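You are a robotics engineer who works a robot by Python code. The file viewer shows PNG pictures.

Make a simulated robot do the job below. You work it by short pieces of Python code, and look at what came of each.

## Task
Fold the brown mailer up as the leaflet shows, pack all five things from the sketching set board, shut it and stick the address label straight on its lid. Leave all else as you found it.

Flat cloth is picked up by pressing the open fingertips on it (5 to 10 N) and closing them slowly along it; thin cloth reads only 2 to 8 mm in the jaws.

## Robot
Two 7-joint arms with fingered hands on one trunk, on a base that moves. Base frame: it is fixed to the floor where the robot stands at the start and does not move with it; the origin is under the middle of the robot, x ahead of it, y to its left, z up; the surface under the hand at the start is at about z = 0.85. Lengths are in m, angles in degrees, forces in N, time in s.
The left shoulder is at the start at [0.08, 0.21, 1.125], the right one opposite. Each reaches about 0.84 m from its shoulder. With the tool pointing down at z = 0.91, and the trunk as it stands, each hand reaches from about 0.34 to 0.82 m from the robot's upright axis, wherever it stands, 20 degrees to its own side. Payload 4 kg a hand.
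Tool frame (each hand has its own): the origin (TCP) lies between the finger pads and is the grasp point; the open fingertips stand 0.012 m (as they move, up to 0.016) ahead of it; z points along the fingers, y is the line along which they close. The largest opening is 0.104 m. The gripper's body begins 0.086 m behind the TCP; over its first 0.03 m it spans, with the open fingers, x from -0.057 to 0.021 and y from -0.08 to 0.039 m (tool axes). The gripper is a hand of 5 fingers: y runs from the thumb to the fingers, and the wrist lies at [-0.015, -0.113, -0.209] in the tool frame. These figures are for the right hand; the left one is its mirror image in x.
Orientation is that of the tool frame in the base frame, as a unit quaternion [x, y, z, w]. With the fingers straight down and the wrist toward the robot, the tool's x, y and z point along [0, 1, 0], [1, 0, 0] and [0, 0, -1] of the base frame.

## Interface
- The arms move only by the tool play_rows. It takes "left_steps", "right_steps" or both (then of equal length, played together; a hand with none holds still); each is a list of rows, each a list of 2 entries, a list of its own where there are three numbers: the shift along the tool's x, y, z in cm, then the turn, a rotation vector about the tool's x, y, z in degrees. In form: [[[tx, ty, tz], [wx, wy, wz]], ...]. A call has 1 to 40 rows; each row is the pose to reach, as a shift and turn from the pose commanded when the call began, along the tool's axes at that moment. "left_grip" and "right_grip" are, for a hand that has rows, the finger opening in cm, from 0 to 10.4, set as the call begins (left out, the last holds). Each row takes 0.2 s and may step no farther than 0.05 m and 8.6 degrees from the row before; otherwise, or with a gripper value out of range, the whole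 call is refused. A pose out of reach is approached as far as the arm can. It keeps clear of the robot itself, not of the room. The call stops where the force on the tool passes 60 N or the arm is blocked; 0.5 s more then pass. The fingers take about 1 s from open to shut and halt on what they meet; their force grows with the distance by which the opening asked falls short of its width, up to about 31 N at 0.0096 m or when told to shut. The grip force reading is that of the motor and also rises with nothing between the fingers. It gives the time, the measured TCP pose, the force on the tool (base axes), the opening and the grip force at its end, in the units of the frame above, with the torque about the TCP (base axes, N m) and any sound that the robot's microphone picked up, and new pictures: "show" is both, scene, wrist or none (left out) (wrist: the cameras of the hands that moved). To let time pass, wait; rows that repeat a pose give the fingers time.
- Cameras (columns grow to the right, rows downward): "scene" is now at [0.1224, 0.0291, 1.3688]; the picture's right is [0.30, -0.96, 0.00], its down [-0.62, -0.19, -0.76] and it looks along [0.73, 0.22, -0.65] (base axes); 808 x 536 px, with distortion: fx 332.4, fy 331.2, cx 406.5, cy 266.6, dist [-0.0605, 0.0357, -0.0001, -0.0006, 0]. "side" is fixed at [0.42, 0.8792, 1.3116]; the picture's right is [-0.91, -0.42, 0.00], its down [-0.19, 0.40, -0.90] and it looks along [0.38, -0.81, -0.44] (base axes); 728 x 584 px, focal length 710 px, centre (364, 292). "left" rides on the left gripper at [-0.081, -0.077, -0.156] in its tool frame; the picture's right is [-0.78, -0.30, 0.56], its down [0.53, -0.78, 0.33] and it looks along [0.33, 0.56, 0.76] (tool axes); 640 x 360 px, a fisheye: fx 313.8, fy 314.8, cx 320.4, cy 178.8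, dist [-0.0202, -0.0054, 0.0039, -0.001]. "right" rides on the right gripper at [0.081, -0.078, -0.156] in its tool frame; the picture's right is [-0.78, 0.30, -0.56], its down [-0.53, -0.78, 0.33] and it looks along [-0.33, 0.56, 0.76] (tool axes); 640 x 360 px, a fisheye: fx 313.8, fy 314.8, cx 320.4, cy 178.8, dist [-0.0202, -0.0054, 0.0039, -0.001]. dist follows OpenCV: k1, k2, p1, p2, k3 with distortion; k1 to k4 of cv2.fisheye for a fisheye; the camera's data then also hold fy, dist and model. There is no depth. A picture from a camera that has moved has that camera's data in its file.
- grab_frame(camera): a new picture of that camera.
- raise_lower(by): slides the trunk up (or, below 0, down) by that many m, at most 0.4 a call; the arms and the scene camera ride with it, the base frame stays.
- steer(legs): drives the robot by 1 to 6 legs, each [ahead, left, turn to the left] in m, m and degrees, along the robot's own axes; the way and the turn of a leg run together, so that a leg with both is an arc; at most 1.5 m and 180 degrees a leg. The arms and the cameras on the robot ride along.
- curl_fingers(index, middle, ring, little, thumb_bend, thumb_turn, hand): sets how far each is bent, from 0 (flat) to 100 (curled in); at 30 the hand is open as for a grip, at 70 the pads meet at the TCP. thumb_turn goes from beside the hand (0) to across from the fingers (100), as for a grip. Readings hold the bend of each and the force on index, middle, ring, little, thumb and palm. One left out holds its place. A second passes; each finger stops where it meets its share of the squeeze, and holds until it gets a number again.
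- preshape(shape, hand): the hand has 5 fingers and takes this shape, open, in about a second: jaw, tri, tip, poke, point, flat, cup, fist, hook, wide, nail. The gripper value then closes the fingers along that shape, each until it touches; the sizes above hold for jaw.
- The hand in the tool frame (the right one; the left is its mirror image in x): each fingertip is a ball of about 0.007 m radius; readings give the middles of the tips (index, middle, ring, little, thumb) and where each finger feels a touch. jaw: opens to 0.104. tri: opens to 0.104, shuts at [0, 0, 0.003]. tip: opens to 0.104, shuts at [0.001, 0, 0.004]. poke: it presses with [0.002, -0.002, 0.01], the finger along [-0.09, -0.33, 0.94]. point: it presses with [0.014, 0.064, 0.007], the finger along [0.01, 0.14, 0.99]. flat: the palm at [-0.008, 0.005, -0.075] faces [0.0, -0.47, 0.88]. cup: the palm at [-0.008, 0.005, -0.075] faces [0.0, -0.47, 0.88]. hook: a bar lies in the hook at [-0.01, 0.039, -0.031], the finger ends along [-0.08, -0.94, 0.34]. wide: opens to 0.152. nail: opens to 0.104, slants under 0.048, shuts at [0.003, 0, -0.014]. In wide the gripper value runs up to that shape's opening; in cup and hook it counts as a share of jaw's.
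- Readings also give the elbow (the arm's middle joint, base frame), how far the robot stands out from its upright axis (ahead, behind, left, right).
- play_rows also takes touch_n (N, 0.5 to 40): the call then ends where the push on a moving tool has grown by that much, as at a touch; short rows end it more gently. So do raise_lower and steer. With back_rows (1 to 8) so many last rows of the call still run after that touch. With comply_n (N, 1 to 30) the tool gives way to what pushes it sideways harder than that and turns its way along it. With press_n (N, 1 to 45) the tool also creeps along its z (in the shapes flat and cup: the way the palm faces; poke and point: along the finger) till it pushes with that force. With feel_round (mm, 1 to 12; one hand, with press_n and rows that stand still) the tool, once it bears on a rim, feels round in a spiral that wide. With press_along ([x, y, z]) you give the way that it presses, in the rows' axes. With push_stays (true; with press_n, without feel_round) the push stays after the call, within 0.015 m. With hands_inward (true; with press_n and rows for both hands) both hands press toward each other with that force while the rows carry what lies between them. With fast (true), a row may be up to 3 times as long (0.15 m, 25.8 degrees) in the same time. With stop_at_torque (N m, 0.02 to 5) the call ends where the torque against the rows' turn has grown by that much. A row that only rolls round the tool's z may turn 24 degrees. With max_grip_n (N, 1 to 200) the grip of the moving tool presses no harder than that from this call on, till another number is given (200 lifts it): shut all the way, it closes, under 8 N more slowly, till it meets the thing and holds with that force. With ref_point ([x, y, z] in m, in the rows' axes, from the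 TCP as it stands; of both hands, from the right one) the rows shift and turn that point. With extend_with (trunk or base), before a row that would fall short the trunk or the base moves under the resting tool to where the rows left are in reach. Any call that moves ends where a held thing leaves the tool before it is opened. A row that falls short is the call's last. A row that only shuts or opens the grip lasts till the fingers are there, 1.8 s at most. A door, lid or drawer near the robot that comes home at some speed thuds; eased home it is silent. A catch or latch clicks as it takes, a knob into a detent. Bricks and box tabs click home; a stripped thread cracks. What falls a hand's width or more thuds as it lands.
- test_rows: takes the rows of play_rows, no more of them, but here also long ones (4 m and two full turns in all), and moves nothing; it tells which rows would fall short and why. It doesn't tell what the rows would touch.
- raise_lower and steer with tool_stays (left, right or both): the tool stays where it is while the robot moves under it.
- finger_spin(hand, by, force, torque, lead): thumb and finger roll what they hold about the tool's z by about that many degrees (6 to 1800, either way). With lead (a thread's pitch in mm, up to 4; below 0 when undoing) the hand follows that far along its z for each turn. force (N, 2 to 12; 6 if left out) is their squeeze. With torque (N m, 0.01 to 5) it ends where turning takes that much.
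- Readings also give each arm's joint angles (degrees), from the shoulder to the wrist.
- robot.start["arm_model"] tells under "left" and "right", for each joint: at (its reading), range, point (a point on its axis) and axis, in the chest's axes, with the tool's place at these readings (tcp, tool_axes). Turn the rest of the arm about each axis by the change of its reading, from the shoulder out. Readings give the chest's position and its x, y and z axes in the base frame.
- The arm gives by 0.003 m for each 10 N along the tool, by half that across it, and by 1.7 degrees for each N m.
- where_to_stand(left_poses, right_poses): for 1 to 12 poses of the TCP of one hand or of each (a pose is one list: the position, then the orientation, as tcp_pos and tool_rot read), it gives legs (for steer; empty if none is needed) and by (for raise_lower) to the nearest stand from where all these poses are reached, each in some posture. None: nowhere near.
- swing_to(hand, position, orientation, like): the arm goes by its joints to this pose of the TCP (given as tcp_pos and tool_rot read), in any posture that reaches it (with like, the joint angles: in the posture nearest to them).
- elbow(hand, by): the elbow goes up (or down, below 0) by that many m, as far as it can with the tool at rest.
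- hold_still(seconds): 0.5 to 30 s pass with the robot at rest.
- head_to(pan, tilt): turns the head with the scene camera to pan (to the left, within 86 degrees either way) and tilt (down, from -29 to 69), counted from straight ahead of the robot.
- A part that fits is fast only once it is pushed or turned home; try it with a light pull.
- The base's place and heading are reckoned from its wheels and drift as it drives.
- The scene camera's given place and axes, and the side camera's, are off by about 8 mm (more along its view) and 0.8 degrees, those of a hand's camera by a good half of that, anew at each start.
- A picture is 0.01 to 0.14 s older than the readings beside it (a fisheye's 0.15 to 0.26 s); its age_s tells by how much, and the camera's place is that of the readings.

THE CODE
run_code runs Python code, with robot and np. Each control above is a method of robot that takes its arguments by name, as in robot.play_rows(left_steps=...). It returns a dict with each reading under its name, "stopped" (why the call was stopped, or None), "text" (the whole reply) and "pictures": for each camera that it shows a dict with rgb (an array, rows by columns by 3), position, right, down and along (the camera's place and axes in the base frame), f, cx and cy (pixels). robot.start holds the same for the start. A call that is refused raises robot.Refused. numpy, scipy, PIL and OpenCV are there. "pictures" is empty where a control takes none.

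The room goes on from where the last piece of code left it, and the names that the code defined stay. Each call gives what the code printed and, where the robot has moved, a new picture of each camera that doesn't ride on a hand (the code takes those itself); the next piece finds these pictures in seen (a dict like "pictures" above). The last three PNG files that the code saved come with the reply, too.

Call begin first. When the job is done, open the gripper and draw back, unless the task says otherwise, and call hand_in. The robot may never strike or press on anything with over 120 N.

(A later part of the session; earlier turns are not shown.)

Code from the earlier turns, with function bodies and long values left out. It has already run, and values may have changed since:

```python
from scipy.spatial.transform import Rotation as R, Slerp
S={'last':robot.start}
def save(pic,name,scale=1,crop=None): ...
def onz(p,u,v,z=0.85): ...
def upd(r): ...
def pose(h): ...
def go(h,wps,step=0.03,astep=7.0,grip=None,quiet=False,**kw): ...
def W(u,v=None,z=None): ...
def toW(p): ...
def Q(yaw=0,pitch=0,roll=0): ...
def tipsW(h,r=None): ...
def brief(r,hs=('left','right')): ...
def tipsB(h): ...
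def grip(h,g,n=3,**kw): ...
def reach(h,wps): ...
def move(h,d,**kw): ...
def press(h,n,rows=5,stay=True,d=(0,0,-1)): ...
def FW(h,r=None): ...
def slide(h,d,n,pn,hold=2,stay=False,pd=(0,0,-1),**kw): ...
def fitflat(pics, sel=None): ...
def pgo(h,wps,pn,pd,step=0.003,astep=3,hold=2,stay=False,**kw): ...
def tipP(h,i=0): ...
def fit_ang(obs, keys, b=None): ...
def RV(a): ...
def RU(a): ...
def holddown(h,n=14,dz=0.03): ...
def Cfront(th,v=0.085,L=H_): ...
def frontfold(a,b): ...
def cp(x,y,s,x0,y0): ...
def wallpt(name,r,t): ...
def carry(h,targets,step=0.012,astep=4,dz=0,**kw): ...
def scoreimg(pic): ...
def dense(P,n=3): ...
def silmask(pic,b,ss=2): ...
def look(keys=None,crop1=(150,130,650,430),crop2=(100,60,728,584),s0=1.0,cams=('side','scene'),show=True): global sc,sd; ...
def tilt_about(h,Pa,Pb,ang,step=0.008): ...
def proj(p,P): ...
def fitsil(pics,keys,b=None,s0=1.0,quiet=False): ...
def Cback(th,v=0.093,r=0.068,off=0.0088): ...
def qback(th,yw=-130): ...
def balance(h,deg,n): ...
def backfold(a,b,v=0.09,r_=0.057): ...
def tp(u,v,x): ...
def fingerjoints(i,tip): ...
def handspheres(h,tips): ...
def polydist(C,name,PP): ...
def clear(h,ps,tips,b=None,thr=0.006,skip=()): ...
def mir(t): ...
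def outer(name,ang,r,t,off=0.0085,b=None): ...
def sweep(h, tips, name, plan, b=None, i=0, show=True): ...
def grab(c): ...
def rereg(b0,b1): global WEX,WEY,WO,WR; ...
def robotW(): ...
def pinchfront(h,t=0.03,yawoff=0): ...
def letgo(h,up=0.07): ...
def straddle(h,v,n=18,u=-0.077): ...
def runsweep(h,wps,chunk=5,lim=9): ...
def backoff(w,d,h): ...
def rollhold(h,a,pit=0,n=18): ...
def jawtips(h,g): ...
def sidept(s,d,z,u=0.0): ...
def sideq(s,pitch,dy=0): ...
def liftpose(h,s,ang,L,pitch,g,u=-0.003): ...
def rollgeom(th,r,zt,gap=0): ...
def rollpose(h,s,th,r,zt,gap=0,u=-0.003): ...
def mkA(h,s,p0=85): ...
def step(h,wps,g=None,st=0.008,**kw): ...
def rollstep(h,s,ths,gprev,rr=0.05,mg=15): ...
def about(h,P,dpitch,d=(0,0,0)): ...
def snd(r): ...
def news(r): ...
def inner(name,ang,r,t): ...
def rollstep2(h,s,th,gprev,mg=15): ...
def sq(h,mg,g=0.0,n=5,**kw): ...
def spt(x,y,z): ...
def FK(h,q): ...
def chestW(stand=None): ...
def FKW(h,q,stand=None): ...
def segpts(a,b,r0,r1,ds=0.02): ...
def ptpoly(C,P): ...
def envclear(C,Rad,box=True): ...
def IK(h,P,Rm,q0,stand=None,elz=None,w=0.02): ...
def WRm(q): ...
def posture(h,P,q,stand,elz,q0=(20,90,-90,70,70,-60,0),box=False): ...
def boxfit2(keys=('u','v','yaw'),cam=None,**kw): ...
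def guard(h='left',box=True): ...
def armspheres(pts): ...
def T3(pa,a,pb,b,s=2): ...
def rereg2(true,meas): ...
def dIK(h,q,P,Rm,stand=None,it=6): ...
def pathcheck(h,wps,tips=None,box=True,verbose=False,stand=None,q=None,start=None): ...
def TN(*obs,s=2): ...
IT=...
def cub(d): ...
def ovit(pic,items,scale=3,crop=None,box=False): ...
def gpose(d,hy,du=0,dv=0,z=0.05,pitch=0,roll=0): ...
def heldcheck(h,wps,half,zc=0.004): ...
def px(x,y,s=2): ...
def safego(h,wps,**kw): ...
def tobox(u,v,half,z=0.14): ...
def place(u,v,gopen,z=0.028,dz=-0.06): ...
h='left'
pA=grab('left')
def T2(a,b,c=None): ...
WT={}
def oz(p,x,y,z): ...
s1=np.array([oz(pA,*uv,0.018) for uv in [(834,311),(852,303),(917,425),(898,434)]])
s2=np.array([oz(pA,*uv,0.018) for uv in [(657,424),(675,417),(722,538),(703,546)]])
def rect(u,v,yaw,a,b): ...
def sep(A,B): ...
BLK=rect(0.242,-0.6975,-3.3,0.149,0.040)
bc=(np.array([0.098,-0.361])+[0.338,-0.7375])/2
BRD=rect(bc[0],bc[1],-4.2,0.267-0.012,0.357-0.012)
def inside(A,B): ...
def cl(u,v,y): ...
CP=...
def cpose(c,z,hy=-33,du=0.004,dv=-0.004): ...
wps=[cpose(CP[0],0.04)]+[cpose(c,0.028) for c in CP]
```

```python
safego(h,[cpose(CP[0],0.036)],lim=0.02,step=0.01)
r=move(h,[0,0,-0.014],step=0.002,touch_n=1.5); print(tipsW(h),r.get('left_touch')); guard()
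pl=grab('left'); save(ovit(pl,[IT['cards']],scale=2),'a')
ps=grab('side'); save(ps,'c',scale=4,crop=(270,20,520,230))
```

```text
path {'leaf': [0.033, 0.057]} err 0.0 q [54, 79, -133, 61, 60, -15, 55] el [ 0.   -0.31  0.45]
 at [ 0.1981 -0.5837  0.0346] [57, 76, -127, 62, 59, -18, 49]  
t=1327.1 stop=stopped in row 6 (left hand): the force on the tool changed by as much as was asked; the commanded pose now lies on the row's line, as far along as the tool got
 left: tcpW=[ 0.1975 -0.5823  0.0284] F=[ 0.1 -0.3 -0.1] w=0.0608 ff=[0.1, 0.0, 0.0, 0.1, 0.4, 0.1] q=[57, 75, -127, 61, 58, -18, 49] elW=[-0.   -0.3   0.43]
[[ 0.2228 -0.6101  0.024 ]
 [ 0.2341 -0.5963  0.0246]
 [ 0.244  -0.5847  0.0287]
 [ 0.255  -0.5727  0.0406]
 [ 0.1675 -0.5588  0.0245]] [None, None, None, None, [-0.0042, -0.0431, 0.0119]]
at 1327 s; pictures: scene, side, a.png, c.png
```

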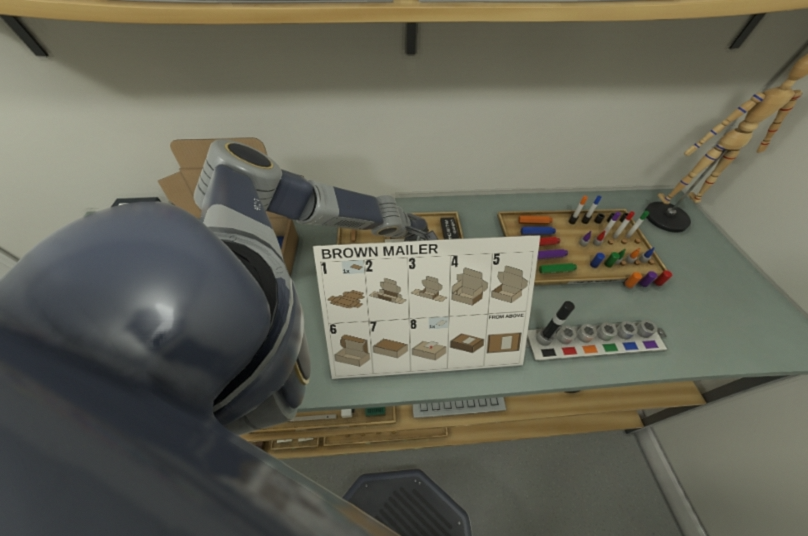

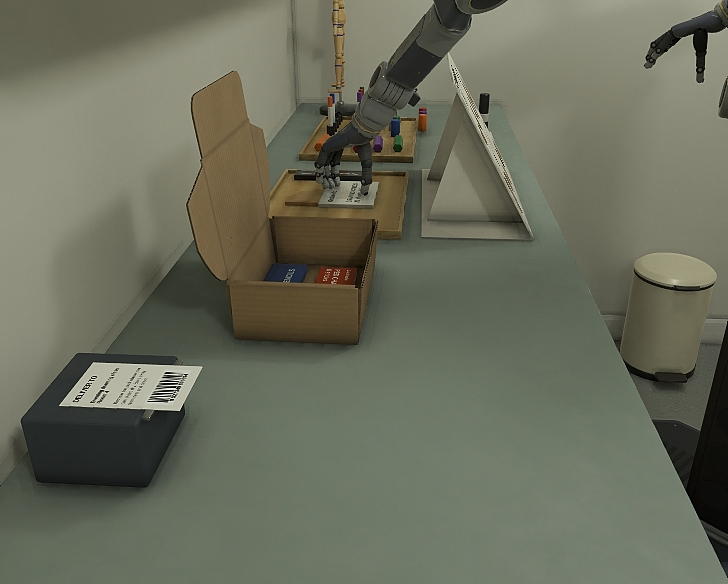

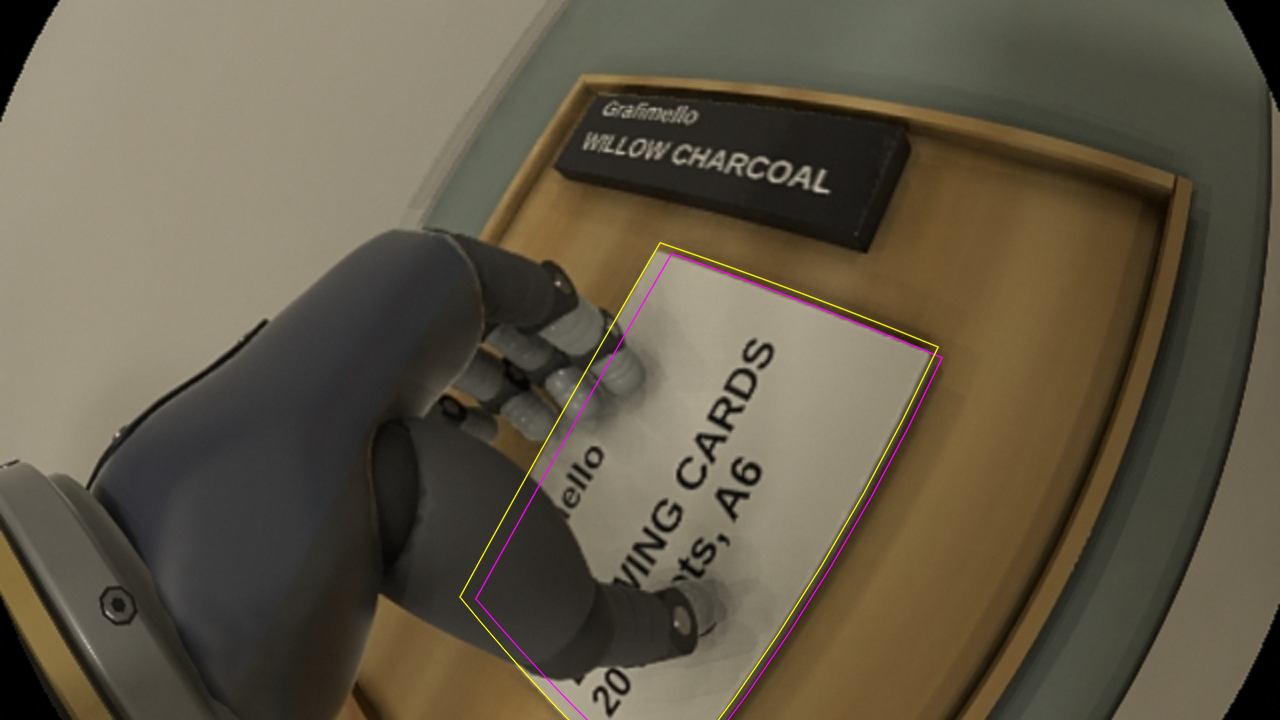

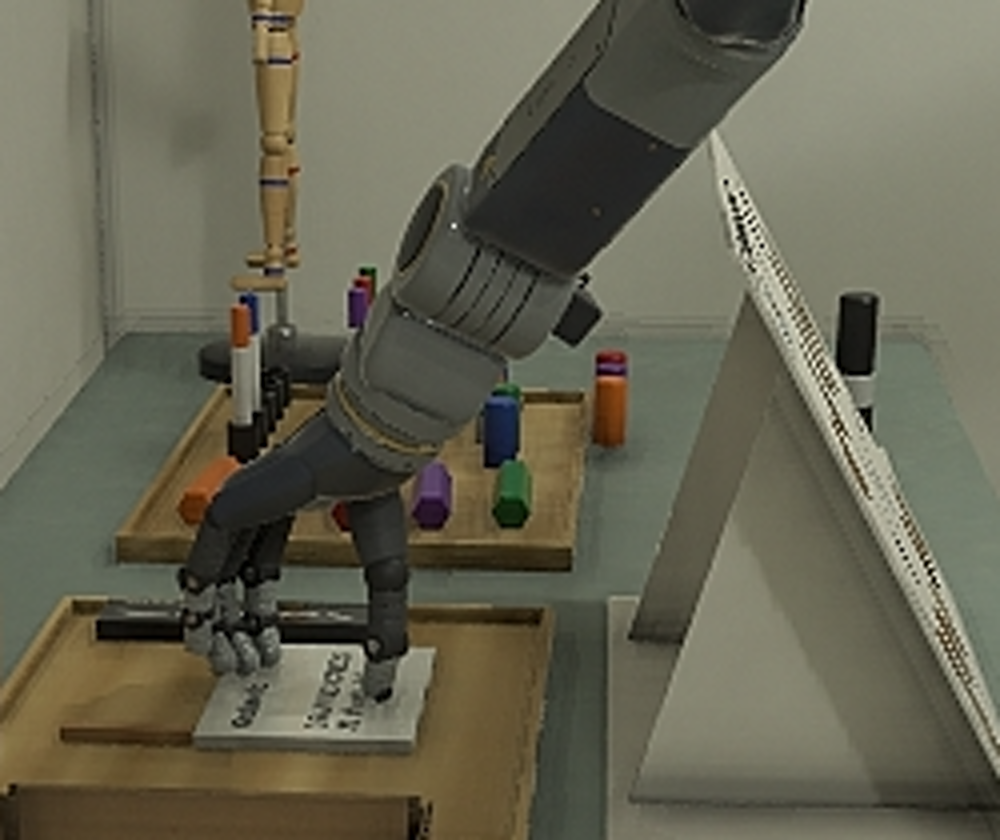

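```python
def clr(h='left'):
    pts,_,_=FKW(h,S['last'][h+'_joint angles']); d=envclear(*armspheres(pts)); print('arm clear',{k:round(float(v),3) for k,v in d.items() if v<0.08},np.round(S['last'][h+'_joint angles']).astype(int).tolist()); return min(d.values())
clr()
upd(robot.elbow(hand='left',by=0.03)); clr()
def cpose(c,z,hy=-33,du=0.004,dv=-0.004): return gpose(dict(u=c[0],v=c[1],yaw=c[2]),hy,du,dv,z,-0.8,0)
go(h,[cpose(CP[0],0.028)],quiet=True)
r=press(h,4,rows=6,stay=False); print(r[h+'_finger forces'],toW(pose(h)[0])); clr()
z=toW(pose(h)[0])[2]
r=pgo(h,[cpose(CP[1],z),cpose(CP[2],z)],4,(0,0,-1),step=0.003,astep=2); print(r[h+'_finger forces'],r['stopped'],FW(h)); clr()
pl=grab('left'); save(ovit(pl,[dict(IT['cards'],u=CP[2][0],v=CP[2][1],yaw=CP[2][2])],scale=2),'a')
```

```text
arm clear {'leaf': 0.023} [57, 75, -127, 61, 58, -18, 49]
arm clear {'leaf': 0.031} [52, 80, -137, 61, 56, -12, 62]
[1.9, 2.0, 0.0, 0.0, 0.1, 0.1] [ 0.1973 -0.5854  0.0273]
arm clear {'leaf': 0.033} [51, 80, -139, 60, 59, -12, 61]
[0.5, 4.3, 0.1, 0.0, 0.0, 0.0] None [0.43 0.4  4.41]
arm clear {'leaf': 0.034} [55, 78, -132, 59, 100, -12, 3]
at 1333 s; pictures: scene, side, a.png
```

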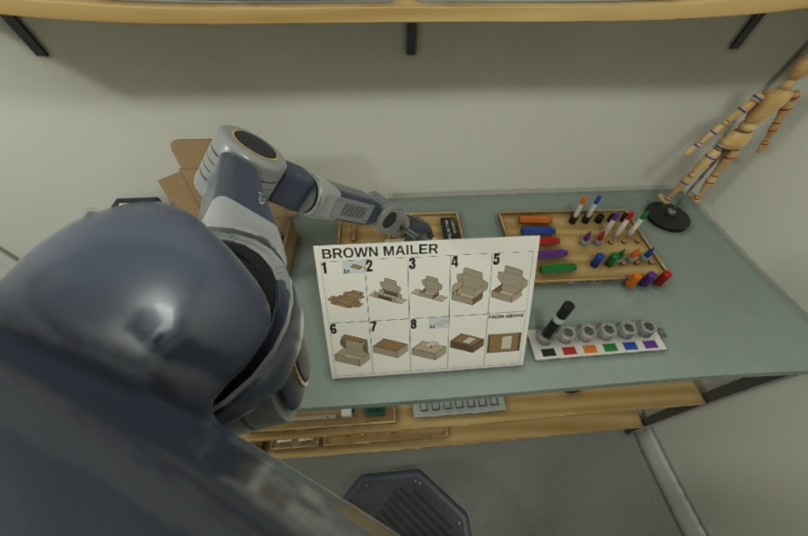

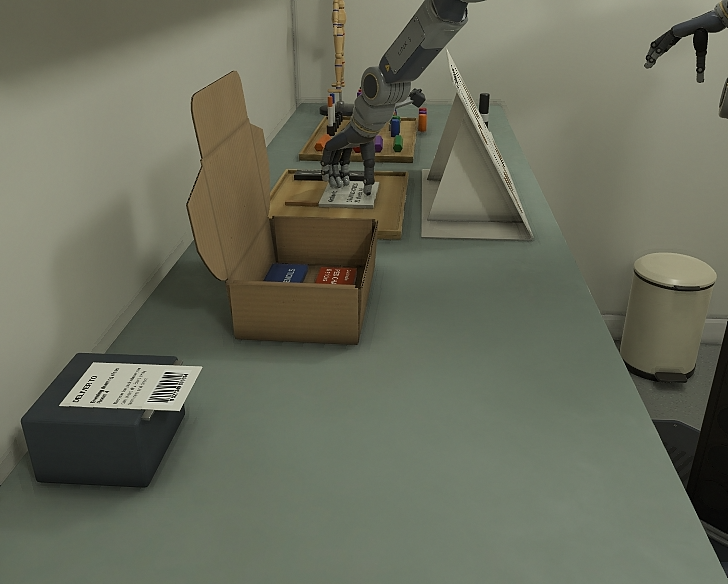

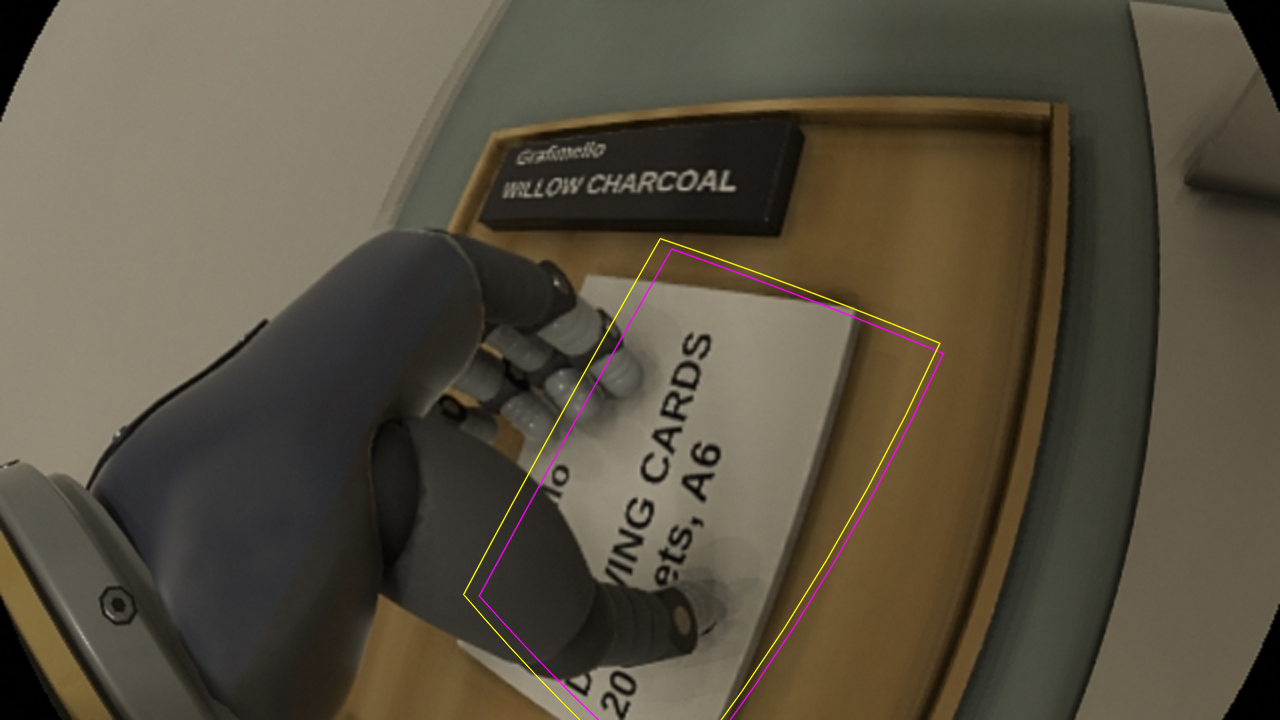

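```python
move(h,[0,0,0.02],step=0.005,quiet=True)
safego(h,[(W(0.215,-0.56,0.09),Q(-38,0))],lim=0.02,step=0.012)
for g in (14.4,13.6,12.6,11.5,13.8):
    grip(h,g,5); WT[g]=np.array(S['last'][h+'_fingertips']); print(g,S['last'][h+'_grip_width'],WT[g][[0,1,2,4]].tolist())
pl=grab('left'); save(ovit(pl,[IT['cards']],scale=2),'a')
ps=grab('side'); save(ps,'c',scale=4,crop=(270,20,520,230))
```

```text
path {'leaf': [0.052, 0.059]} err 0.0 q [58, 87, -132, 66, 79, -16, 36] el [ 0.   -0.29  0.49]
 at [ 0.2141 -0.5608  0.0923] [63, 82, -121, 68, 71, -23, 34]  
14.4 0.1454 [[-0.0063, 0.0777, -0.0111], [0.0117, 0.0788, -0.0099], [0.0275, 0.0798, -0.0126], [0.0002, -0.0799, -0.0115]]
13.6 0.1349 [[-0.0052, 0.0754, -0.0078], [0.0118, 0.0747, -0.006], [0.0286, 0.0748, -0.01], [0.0, -0.0756, -0.008]]
12.6 0.1259 [[-0.006, 0.0697, -0.003], [0.011, 0.0701, -0.0029], [0.0274, 0.0712, -0.0059], [-0.0002, -0.0711, -0.0034]]
11.5 0.1134 [[-0.0056, 0.0636, 0.0], [0.0106, 0.0639, 0.0008], [0.0269, 0.0649, -0.0034], [-0.0005, -0.065, -0.0015]]
13.8 0.1385 [[-0.0058, 0.0758, -0.0099], [0.0111, 0.0755, -0.0068], [0.0271, 0.0763, -0.0105], [0.0001, -0.0766, -0.0092]]
at 1345 s; pictures: scene, side, a.png, c.png
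```

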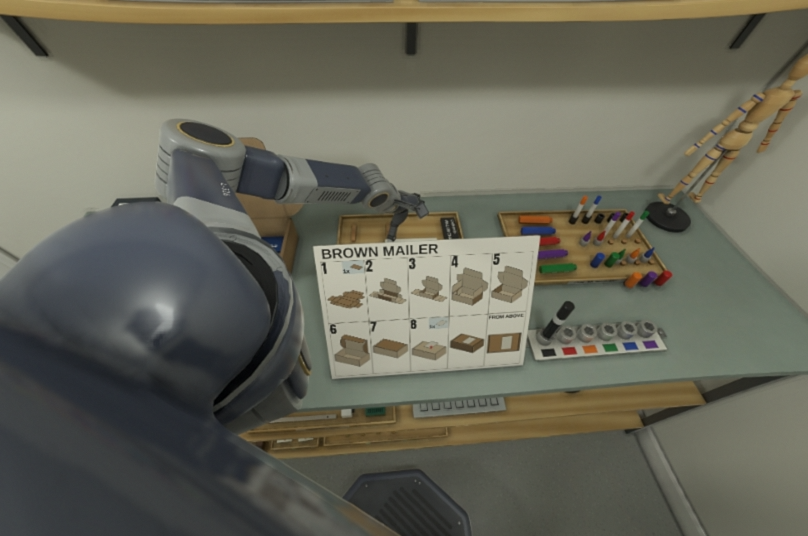

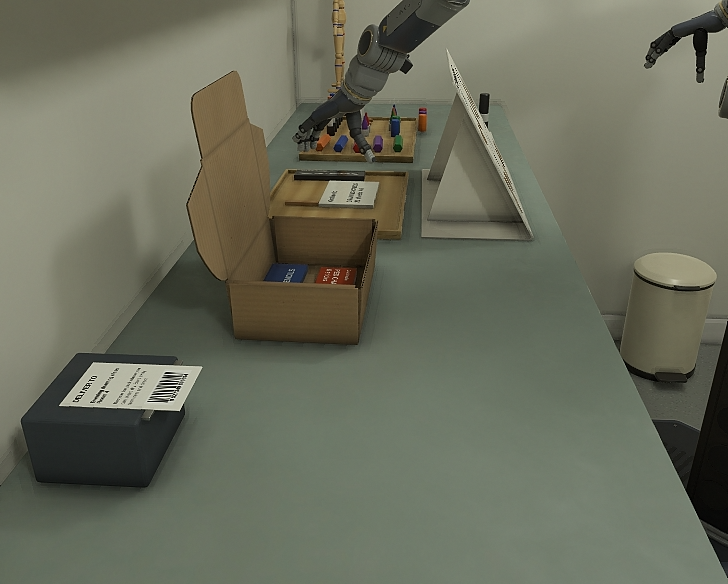

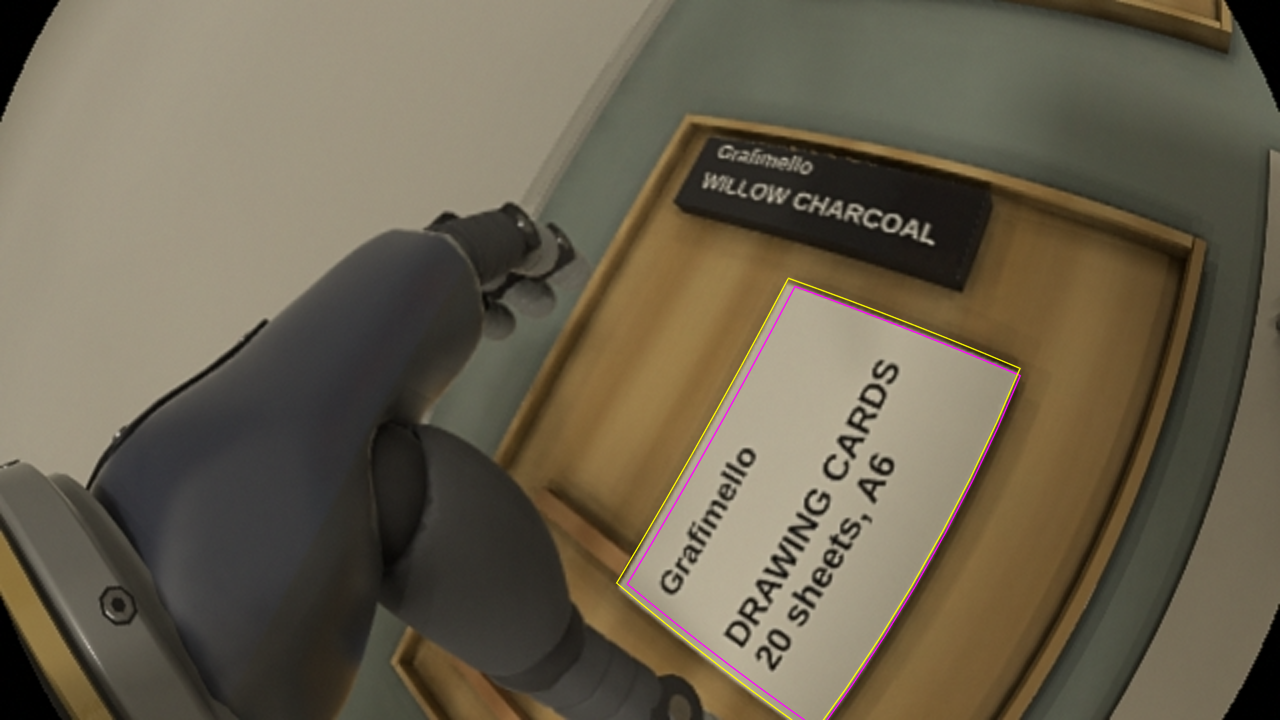

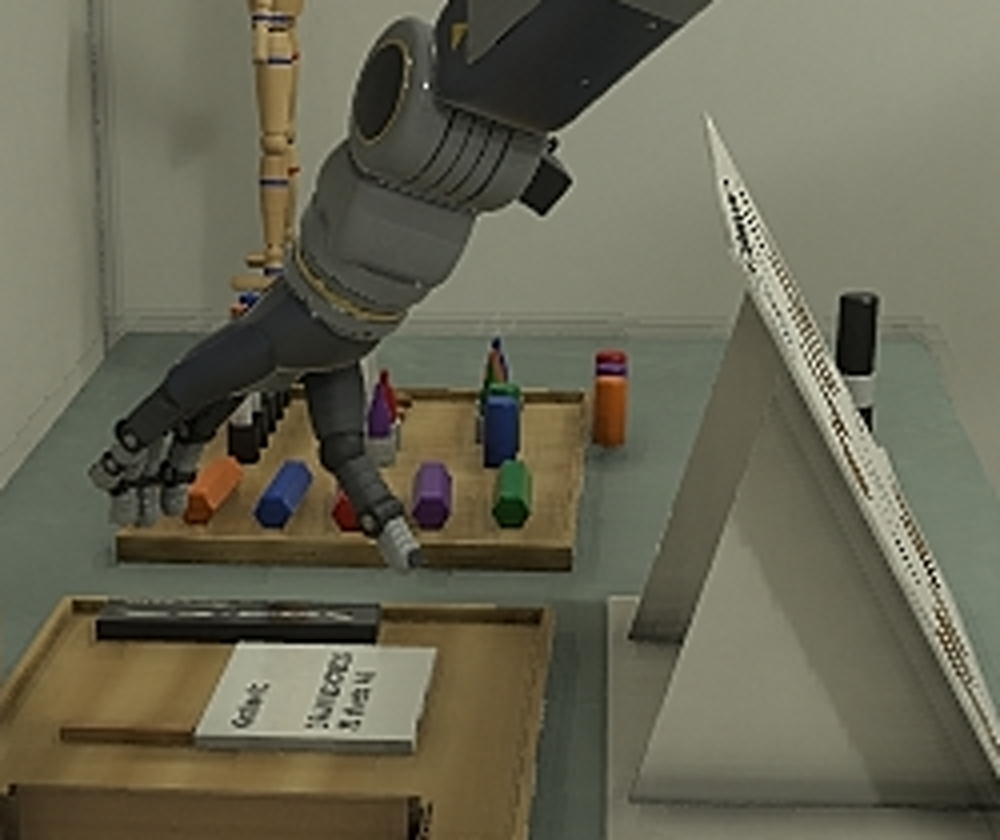

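```python
grip(h,13.6,5); T=np.array(S['last'][h+'_fingertips']); print(T)
def incard(X,c):
    return np.round(R.from_euler('z',-c[2],degrees=True).apply(X-[c[0],c[1],0]),4)
for roll in (-3,0,3):
    P,q=gpose(IT['cards'],-29,0.001,0,0.009,0,roll); print(roll,incard(toW(P+q.apply(T)),CP[0])[[0,1,2,4]].tolist())
P,q=gpose(IT['cards'],-29,0.001,0,0.05,0,0)
safego(h,[(P,q)],lim=0.015,step=0.012)
upd(robot.elbow(hand='left',by=0.04)); clr()
m,qq,e=pathcheck(h,[gpose(IT['cards'],-29,0.001,0,0.009,0,0)],verbose=True)
```

```text
[[-0.0058  0.074  -0.0065]
 [ 0.0113  0.0753 -0.0061]
 [ 0.0271  0.0763 -0.0105]
 [ 0.0435  0.0723 -0.0308]
 [ 0.     -0.076  -0.0079]]
-3 [[0.0631, -0.0406, 0.0158], [0.0725, -0.0264, 0.0145], [0.0811, -0.0128, 0.0181], [-0.0653, 0.0372, 0.0169]]
0 [[0.0629, -0.0409, 0.0155], [0.0723, -0.0266, 0.0151], [0.0809, -0.0133, 0.0195], [-0.0655, 0.0368, 0.0169]]
3 [[0.0627, -0.0412, 0.0152], [0.0722, -0.0269, 0.0157], [0.0806, -0.0138, 0.0209], [-0.0657, 0.0365, 0.0169]]
path {'leaf': [0.027, 0.049]} err 0.0 q [60, 75, -121, 65, 54, -26, 51] el [-0.01 -0.28  0.43]
 at [ 0.1959 -0.5788  0.0482] [60, 74, -120, 66, 51, -26, 52]  
arm clear {'leaf': 0.033} [56, 81, -131, 66, 52, -20, 65]
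[ 0.195 -0.579  0.036] [  55   79 -132   63   53  -19   64] [ 0.   -0.31  0.45] {'leaf': (np.float64(0.028), np.float64(0.05))}
[ 0.195 -0.579  0.023] [  54   77 -132   60   52  -18   64] [ 0.   -0.31  0.44] {'leaf': (np.float64(0.021), np.float64(0.054))}
[ 0.195 -0.579  0.009] [  53   75 -132   58   52  -16   64] [ 0.   -0.32  0.43] {'leaf': (np.float64(0.015), np.float64(0.051))}
path {'leaf': [0.015, 0.05]} err 0.0 q [53, 75, -132, 58, 52, -16, 64] el [ 0.   -0.32  0.43]
at 1349 s; pictures: scene, side
```

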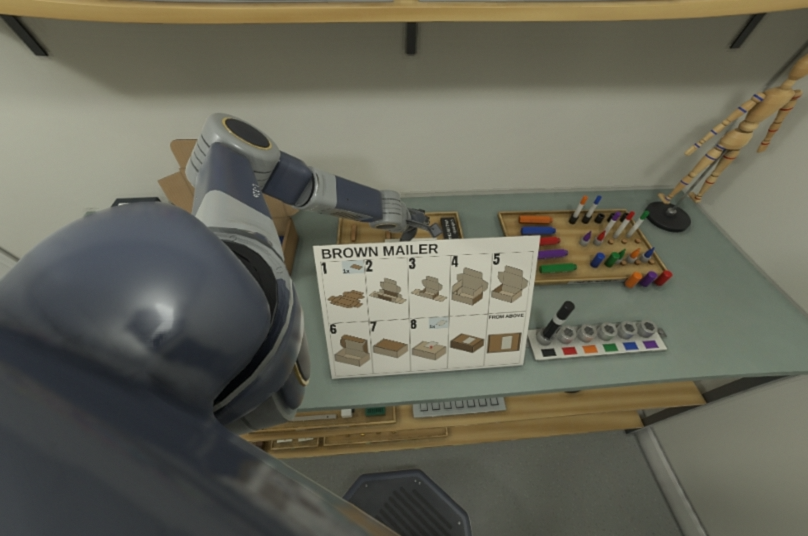

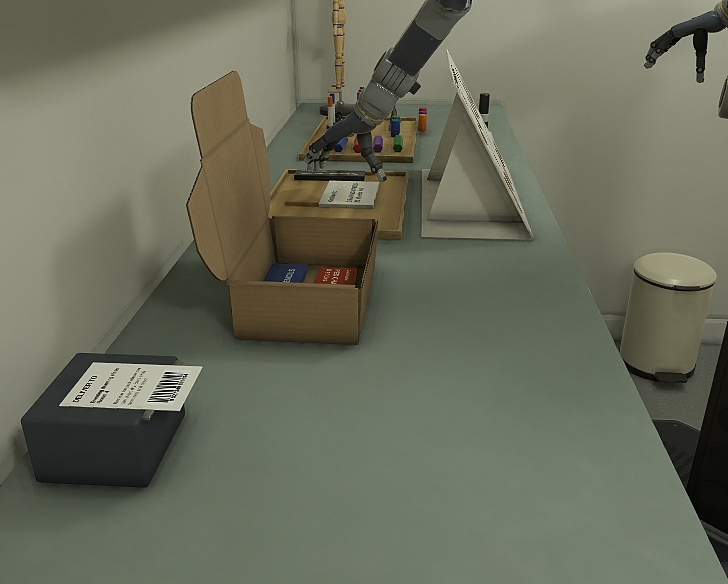

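```python
P,q=gpose(IT['cards'],-30,0.0015,0,0.048,0.5,1)
go(h,[(P,q)],quiet=True)
upd(robot.elbow(hand='left',by=0.03)); clr()
upd(robot.raise_lower(by=-0.026,touch_n=2)); clr(); print(toW(pose(h)[0]), incard(tipsW(h),CP[0])[[0,1,4]])
pl=grab('left'); save(ovit(pl,[IT['cards']],scale=2),'a')
```

```text
arm clear {'leaf': 0.037} [51, 85, -141, 66, 50, -15, 76]
arm clear {'leaf': 0.025} [51, 85, -141, 66, 49, -15, 77]
[ 0.1953 -0.5804  0.0228] [[ 0.0619 -0.0435  0.0294]
 [ 0.0716 -0.0294  0.0293]
 [-0.065   0.0367  0.0305]]
at 1352 s; pictures: scene, side, a.png
```

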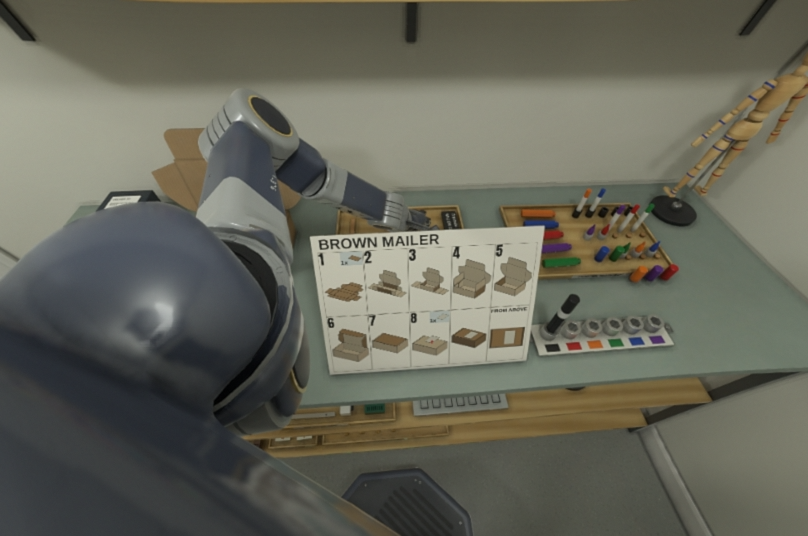

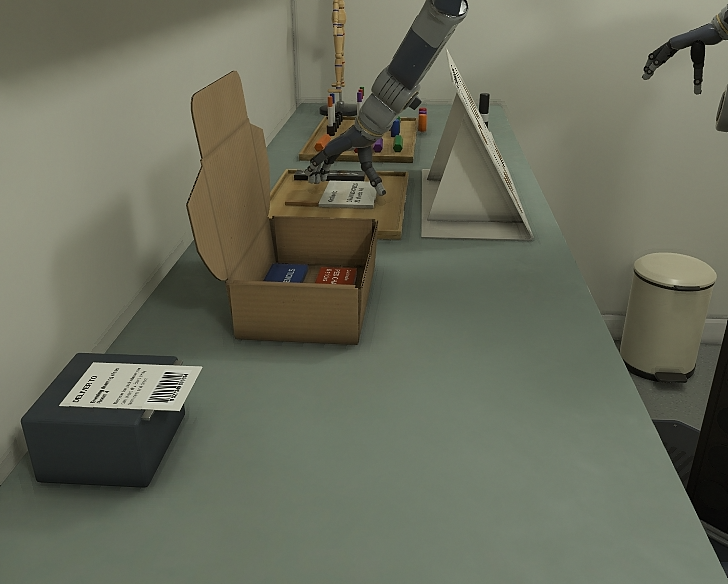

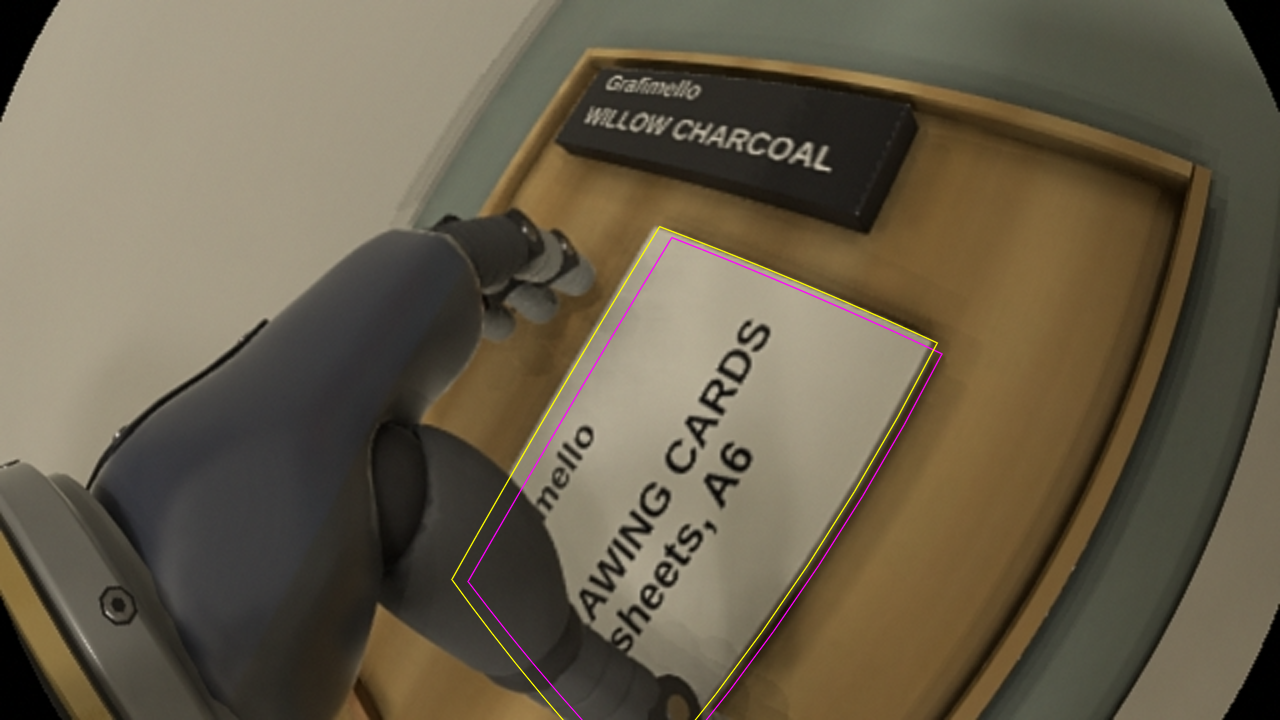

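```python
r=move(h,[0.0015,0,-0.018],step=0.002,touch_n=1.2); print(incard(tipsW(h),CP[0])[[0,1,4]],r.get('left_touch')); clr()
z=toW(pose(h)[0])[2]
assert z<0.0125
z+=0.0005
wps=[(W(0.190,-0.5795,z),Q(-41,0.5,1)),(W(0.185,-0.581,z),Q(-48,0.5,1)),(W(0.183,-0.582,z),Q(-54,0.5,1))]
m,qq,e=pathcheck(h,wps,verbose=True)
```

```text
t=1354.7 stop=stopped in row 9 (left hand): the force on the tool changed by as much as was asked; the commanded pose now lies on the row's line, as far along as the tool got
 left: tcpW=[ 0.1968 -0.5809  0.0087] F=[ 0.4 -0.1  0.4] w=0.1354 ff=[0.1, 0.3, 0.0, 0.0, 0.0, 0.1] q=[55, 78, -130, 64, 52, -20, 62] elW=[ 0.   -0.3   0.42]
[[ 0.0635 -0.044   0.0153]
 [ 0.0732 -0.0298  0.0152]
 [-0.0634  0.0362  0.0164]] [None, [0.0068, 0.0794, 0.0008], None, None, None]
arm clear {'leaf': 0.014} [55, 78, -130, 64, 52, -20, 62]
[ 0.193 -0.58   0.009] [  55   79 -133   63   55  -16   58] [ 0.   -0.31  0.42] {'leaf': (np.float64(0.015), np.float64(0.044))}
[ 0.19  -0.58   0.009] [  55   80 -135   64   57  -13   56] [ 0.01 -0.31  0.43] {'leaf': (np.float64(0.017), np.float64(0.039))}
[ 0.188 -0.58   0.009] [  53   82 -140   63   63   -8   52] [ 0.01 -0.32  0.44] {'leaf': (np.float64(0.022), np.float64(0.036))}
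[ 0.185 -0.581  0.009] [  49   85 -147   63   71   -2   49] [ 0.01 -0.34  0.46] {'leaf': (np.float64(0.027), np.float64(0.033))}
[ 0.184 -0.582  0.009] [  50   85 -147   63   85   -1   32] [ 0.01 -0.34  0.46] {'leaf': (np.float64(0.026), np.float64(0.032))}
[ 0.183 -0.582  0.009] [  50   85 -147   64   73    1   42] [ 0.01 -0.34  0.46] {'leaf': (np.float64(0.024), np.float64(0.031))}
path {'leaf': [0.015, 0.031]} err 0.0106 q [50, 85, -147, 64, 73, 1, 42] el [ 0.01 -0.34  0.46]
at 1355 s; pictures: scene, side
```

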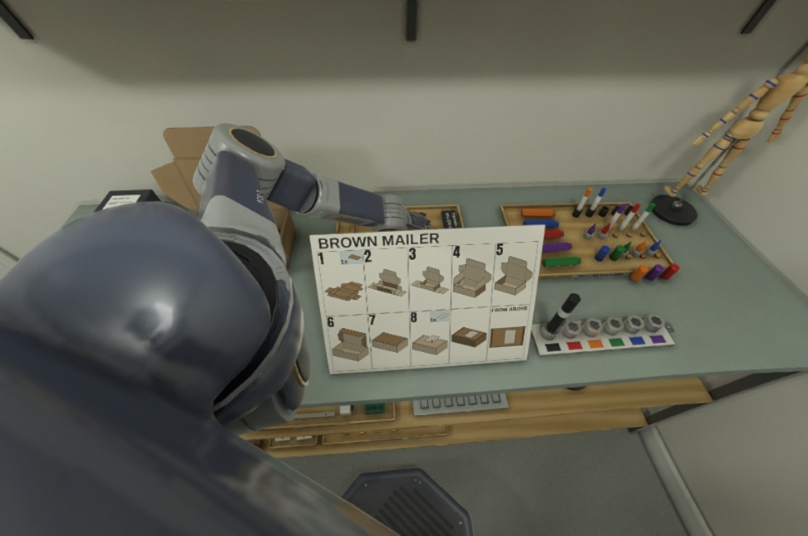

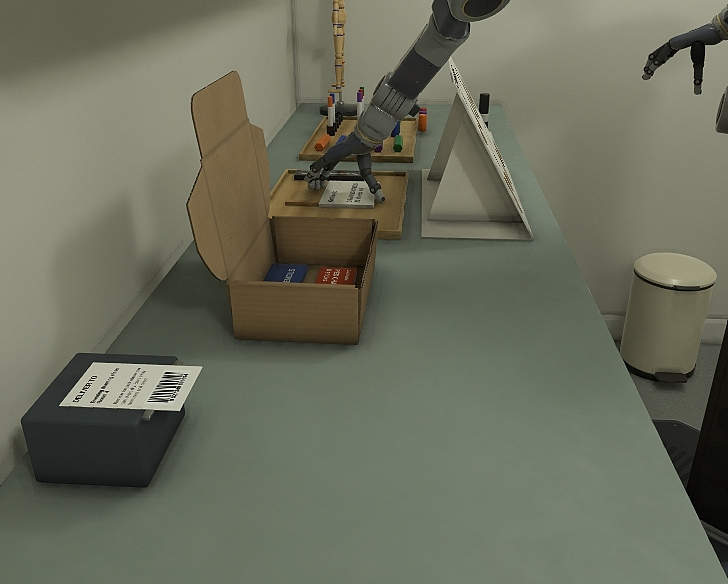

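```python
upd(robot.elbow(hand='left',by=0.02)); clr()
for wp in [(W(0.192,-0.580,z),Q(-42,0.5,1)),(W(0.187,-0.581,z),Q(-49,0.5,1)),(W(0.184,-0.582,z),Q(-56,0.5,1))]:
    r=go(h,[wp],step=0.002,astep=2,quiet=True,touch_n=3); print(r['stopped'],r[h+'_finger forces'],FW(h)); c=clr()
    if r['stopped'] or c<0.012: break
pl=grab('left'); save(ovit(pl,[dict(IT['cards'],u=0.184,v=-0.582,yaw=-21)],scale=2),'a')
```

```text
arm clear {'leaf': 0.018} [53, 80, -135, 63, 51, -17, 68]
None [0.3, 0.0, 0.1, 0.0, 0.4, 0.0] [0.22 0.01 0.7 ]
arm clear {'leaf': 0.019} [55, 81, -136, 63, 59, -12, 54]
None [0.5, 0.0, 0.0, 0.0, 0.5, 0.0] [0.17 0.14 0.8 ]
arm clear {'leaf': 0.027} [50, 86, -148, 63, 82, -1, 38]
stopped in row 3 (left hand): the force on the tool changed by as much as was asked; the commanded pose now lies on the row's line, as far along as the tool got [0.0, 0.2, 0.1, 0.1, 1.4, 0.0] [-0.09  0.04  1.1 ]
arm clear {'leaf': 0.023} [54, 84, -139, 64, 86, -6, 24]
at 1359 s; pictures: scene, side, a.png
```

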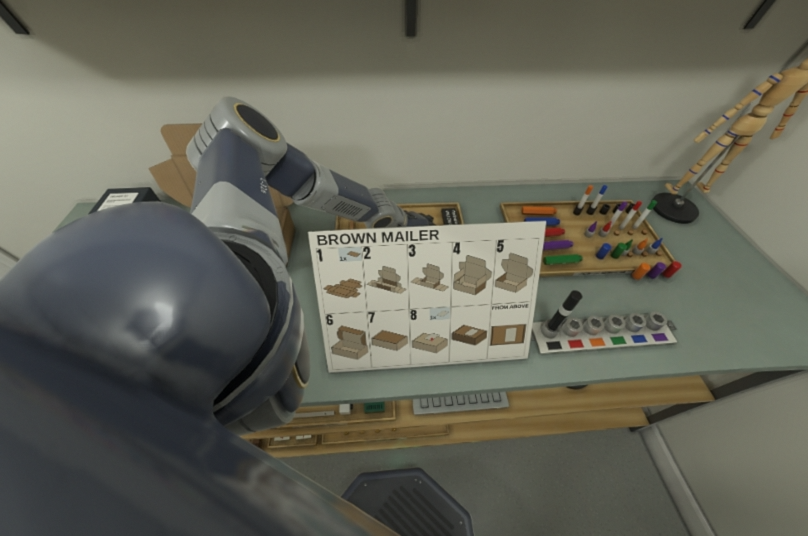

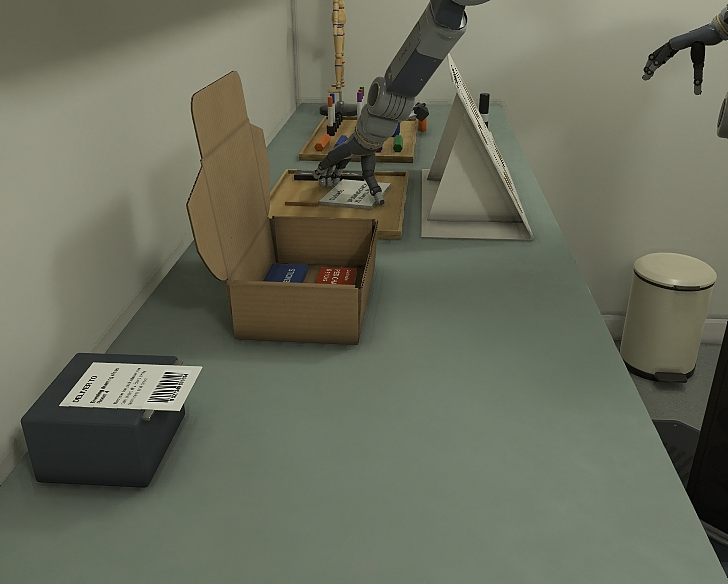

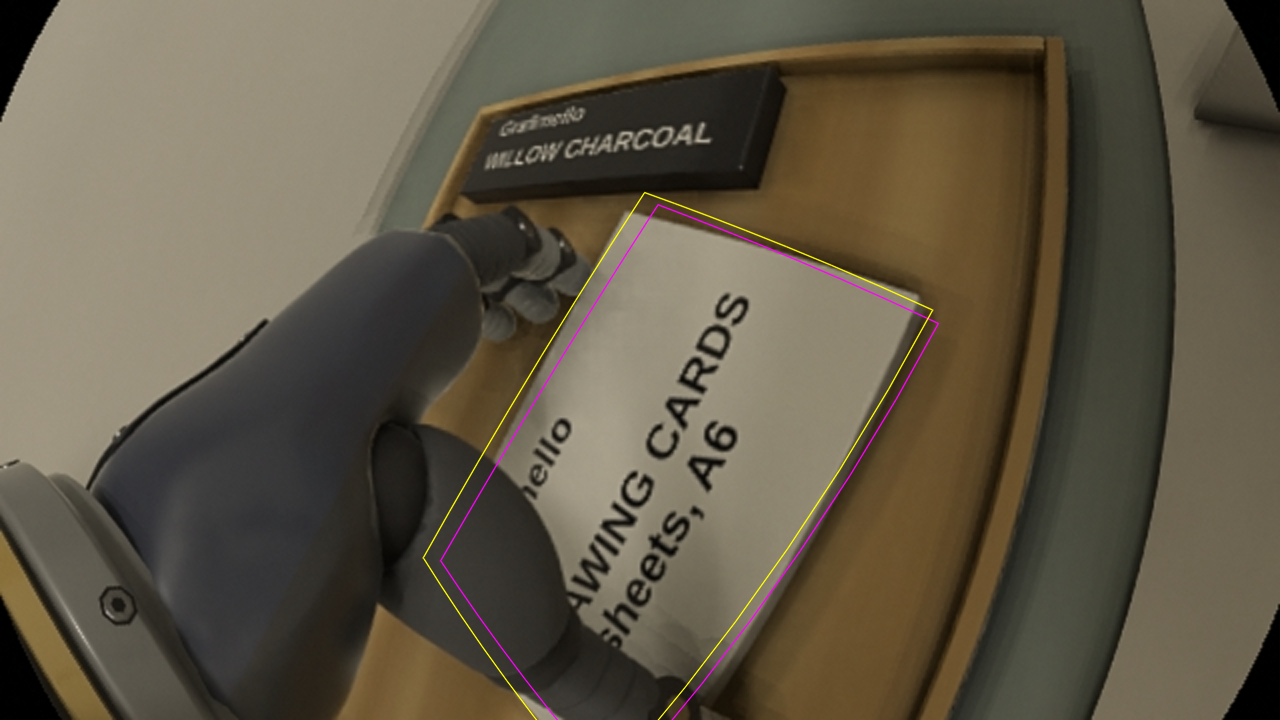

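```python
def cardfrom(p,BR,FR):
    a=oz(p,*BR,0.017); b=oz(p,*FR,0.017); d=a-b; yaw=np.degrees(np.arctan2(d[1],d[0])); n=np.array([-d[1],d[0]])/np.linalg.norm(d); c=(a+b)/2+n*0.074
    print('len',round(np.linalg.norm(d),4),np.round(c,4),round(yaw,1),np.round(cl(c[0],c[1],yaw),3)); IT['cards'].update(u=c[0],v=c[1],yaw=yaw); return (c[0],c[1],yaw)
c=cardfrom(pl,(626,212),(918,293)); print(chestW()[0],toW(pose(h)[0]),incard(tipsW(h),c)[[0,1,4]])
z=0.010
for wp in [(W(0.184,-0.582,z),Q(-59,0.3,1)),(W(0.184,-0.581,z),Q(-65,0.3,1))]:
    r=go(h,[wp],step=0.002,astep=2,quiet=True,touch_n=4); print(r['stopped'],r[h+'_finger forces'],FW(h)); cc=clr()
    if r['stopped'] or cc<0.014: break
pl=grab('left'); save(ovit(pl,[dict(IT['cards'],u=0.184,v=-0.58,yaw=-28)],scale=2),'a')
```

```text
len 0.1024 [ 0.1808 -0.5777] -14.9 [0.002 0.091 0.013 0.027]
[-0.4952 -0.445   0.4572] [ 0.1856 -0.582   0.0082] [[ 0.063  -0.0495  0.0169]
 [ 0.0737 -0.0368  0.0155]
 [-0.0568  0.0405  0.0152]]
None [0.3, 0.0, 0.0, 0.0, 0.0, 0.0] [ 0.58 -0.91  0.7 ]
arm clear {'leaf': 0.006} [63, 74, -120, 61, 102, -20, -20]
at 1361 s; pictures: scene, side, a.png
```

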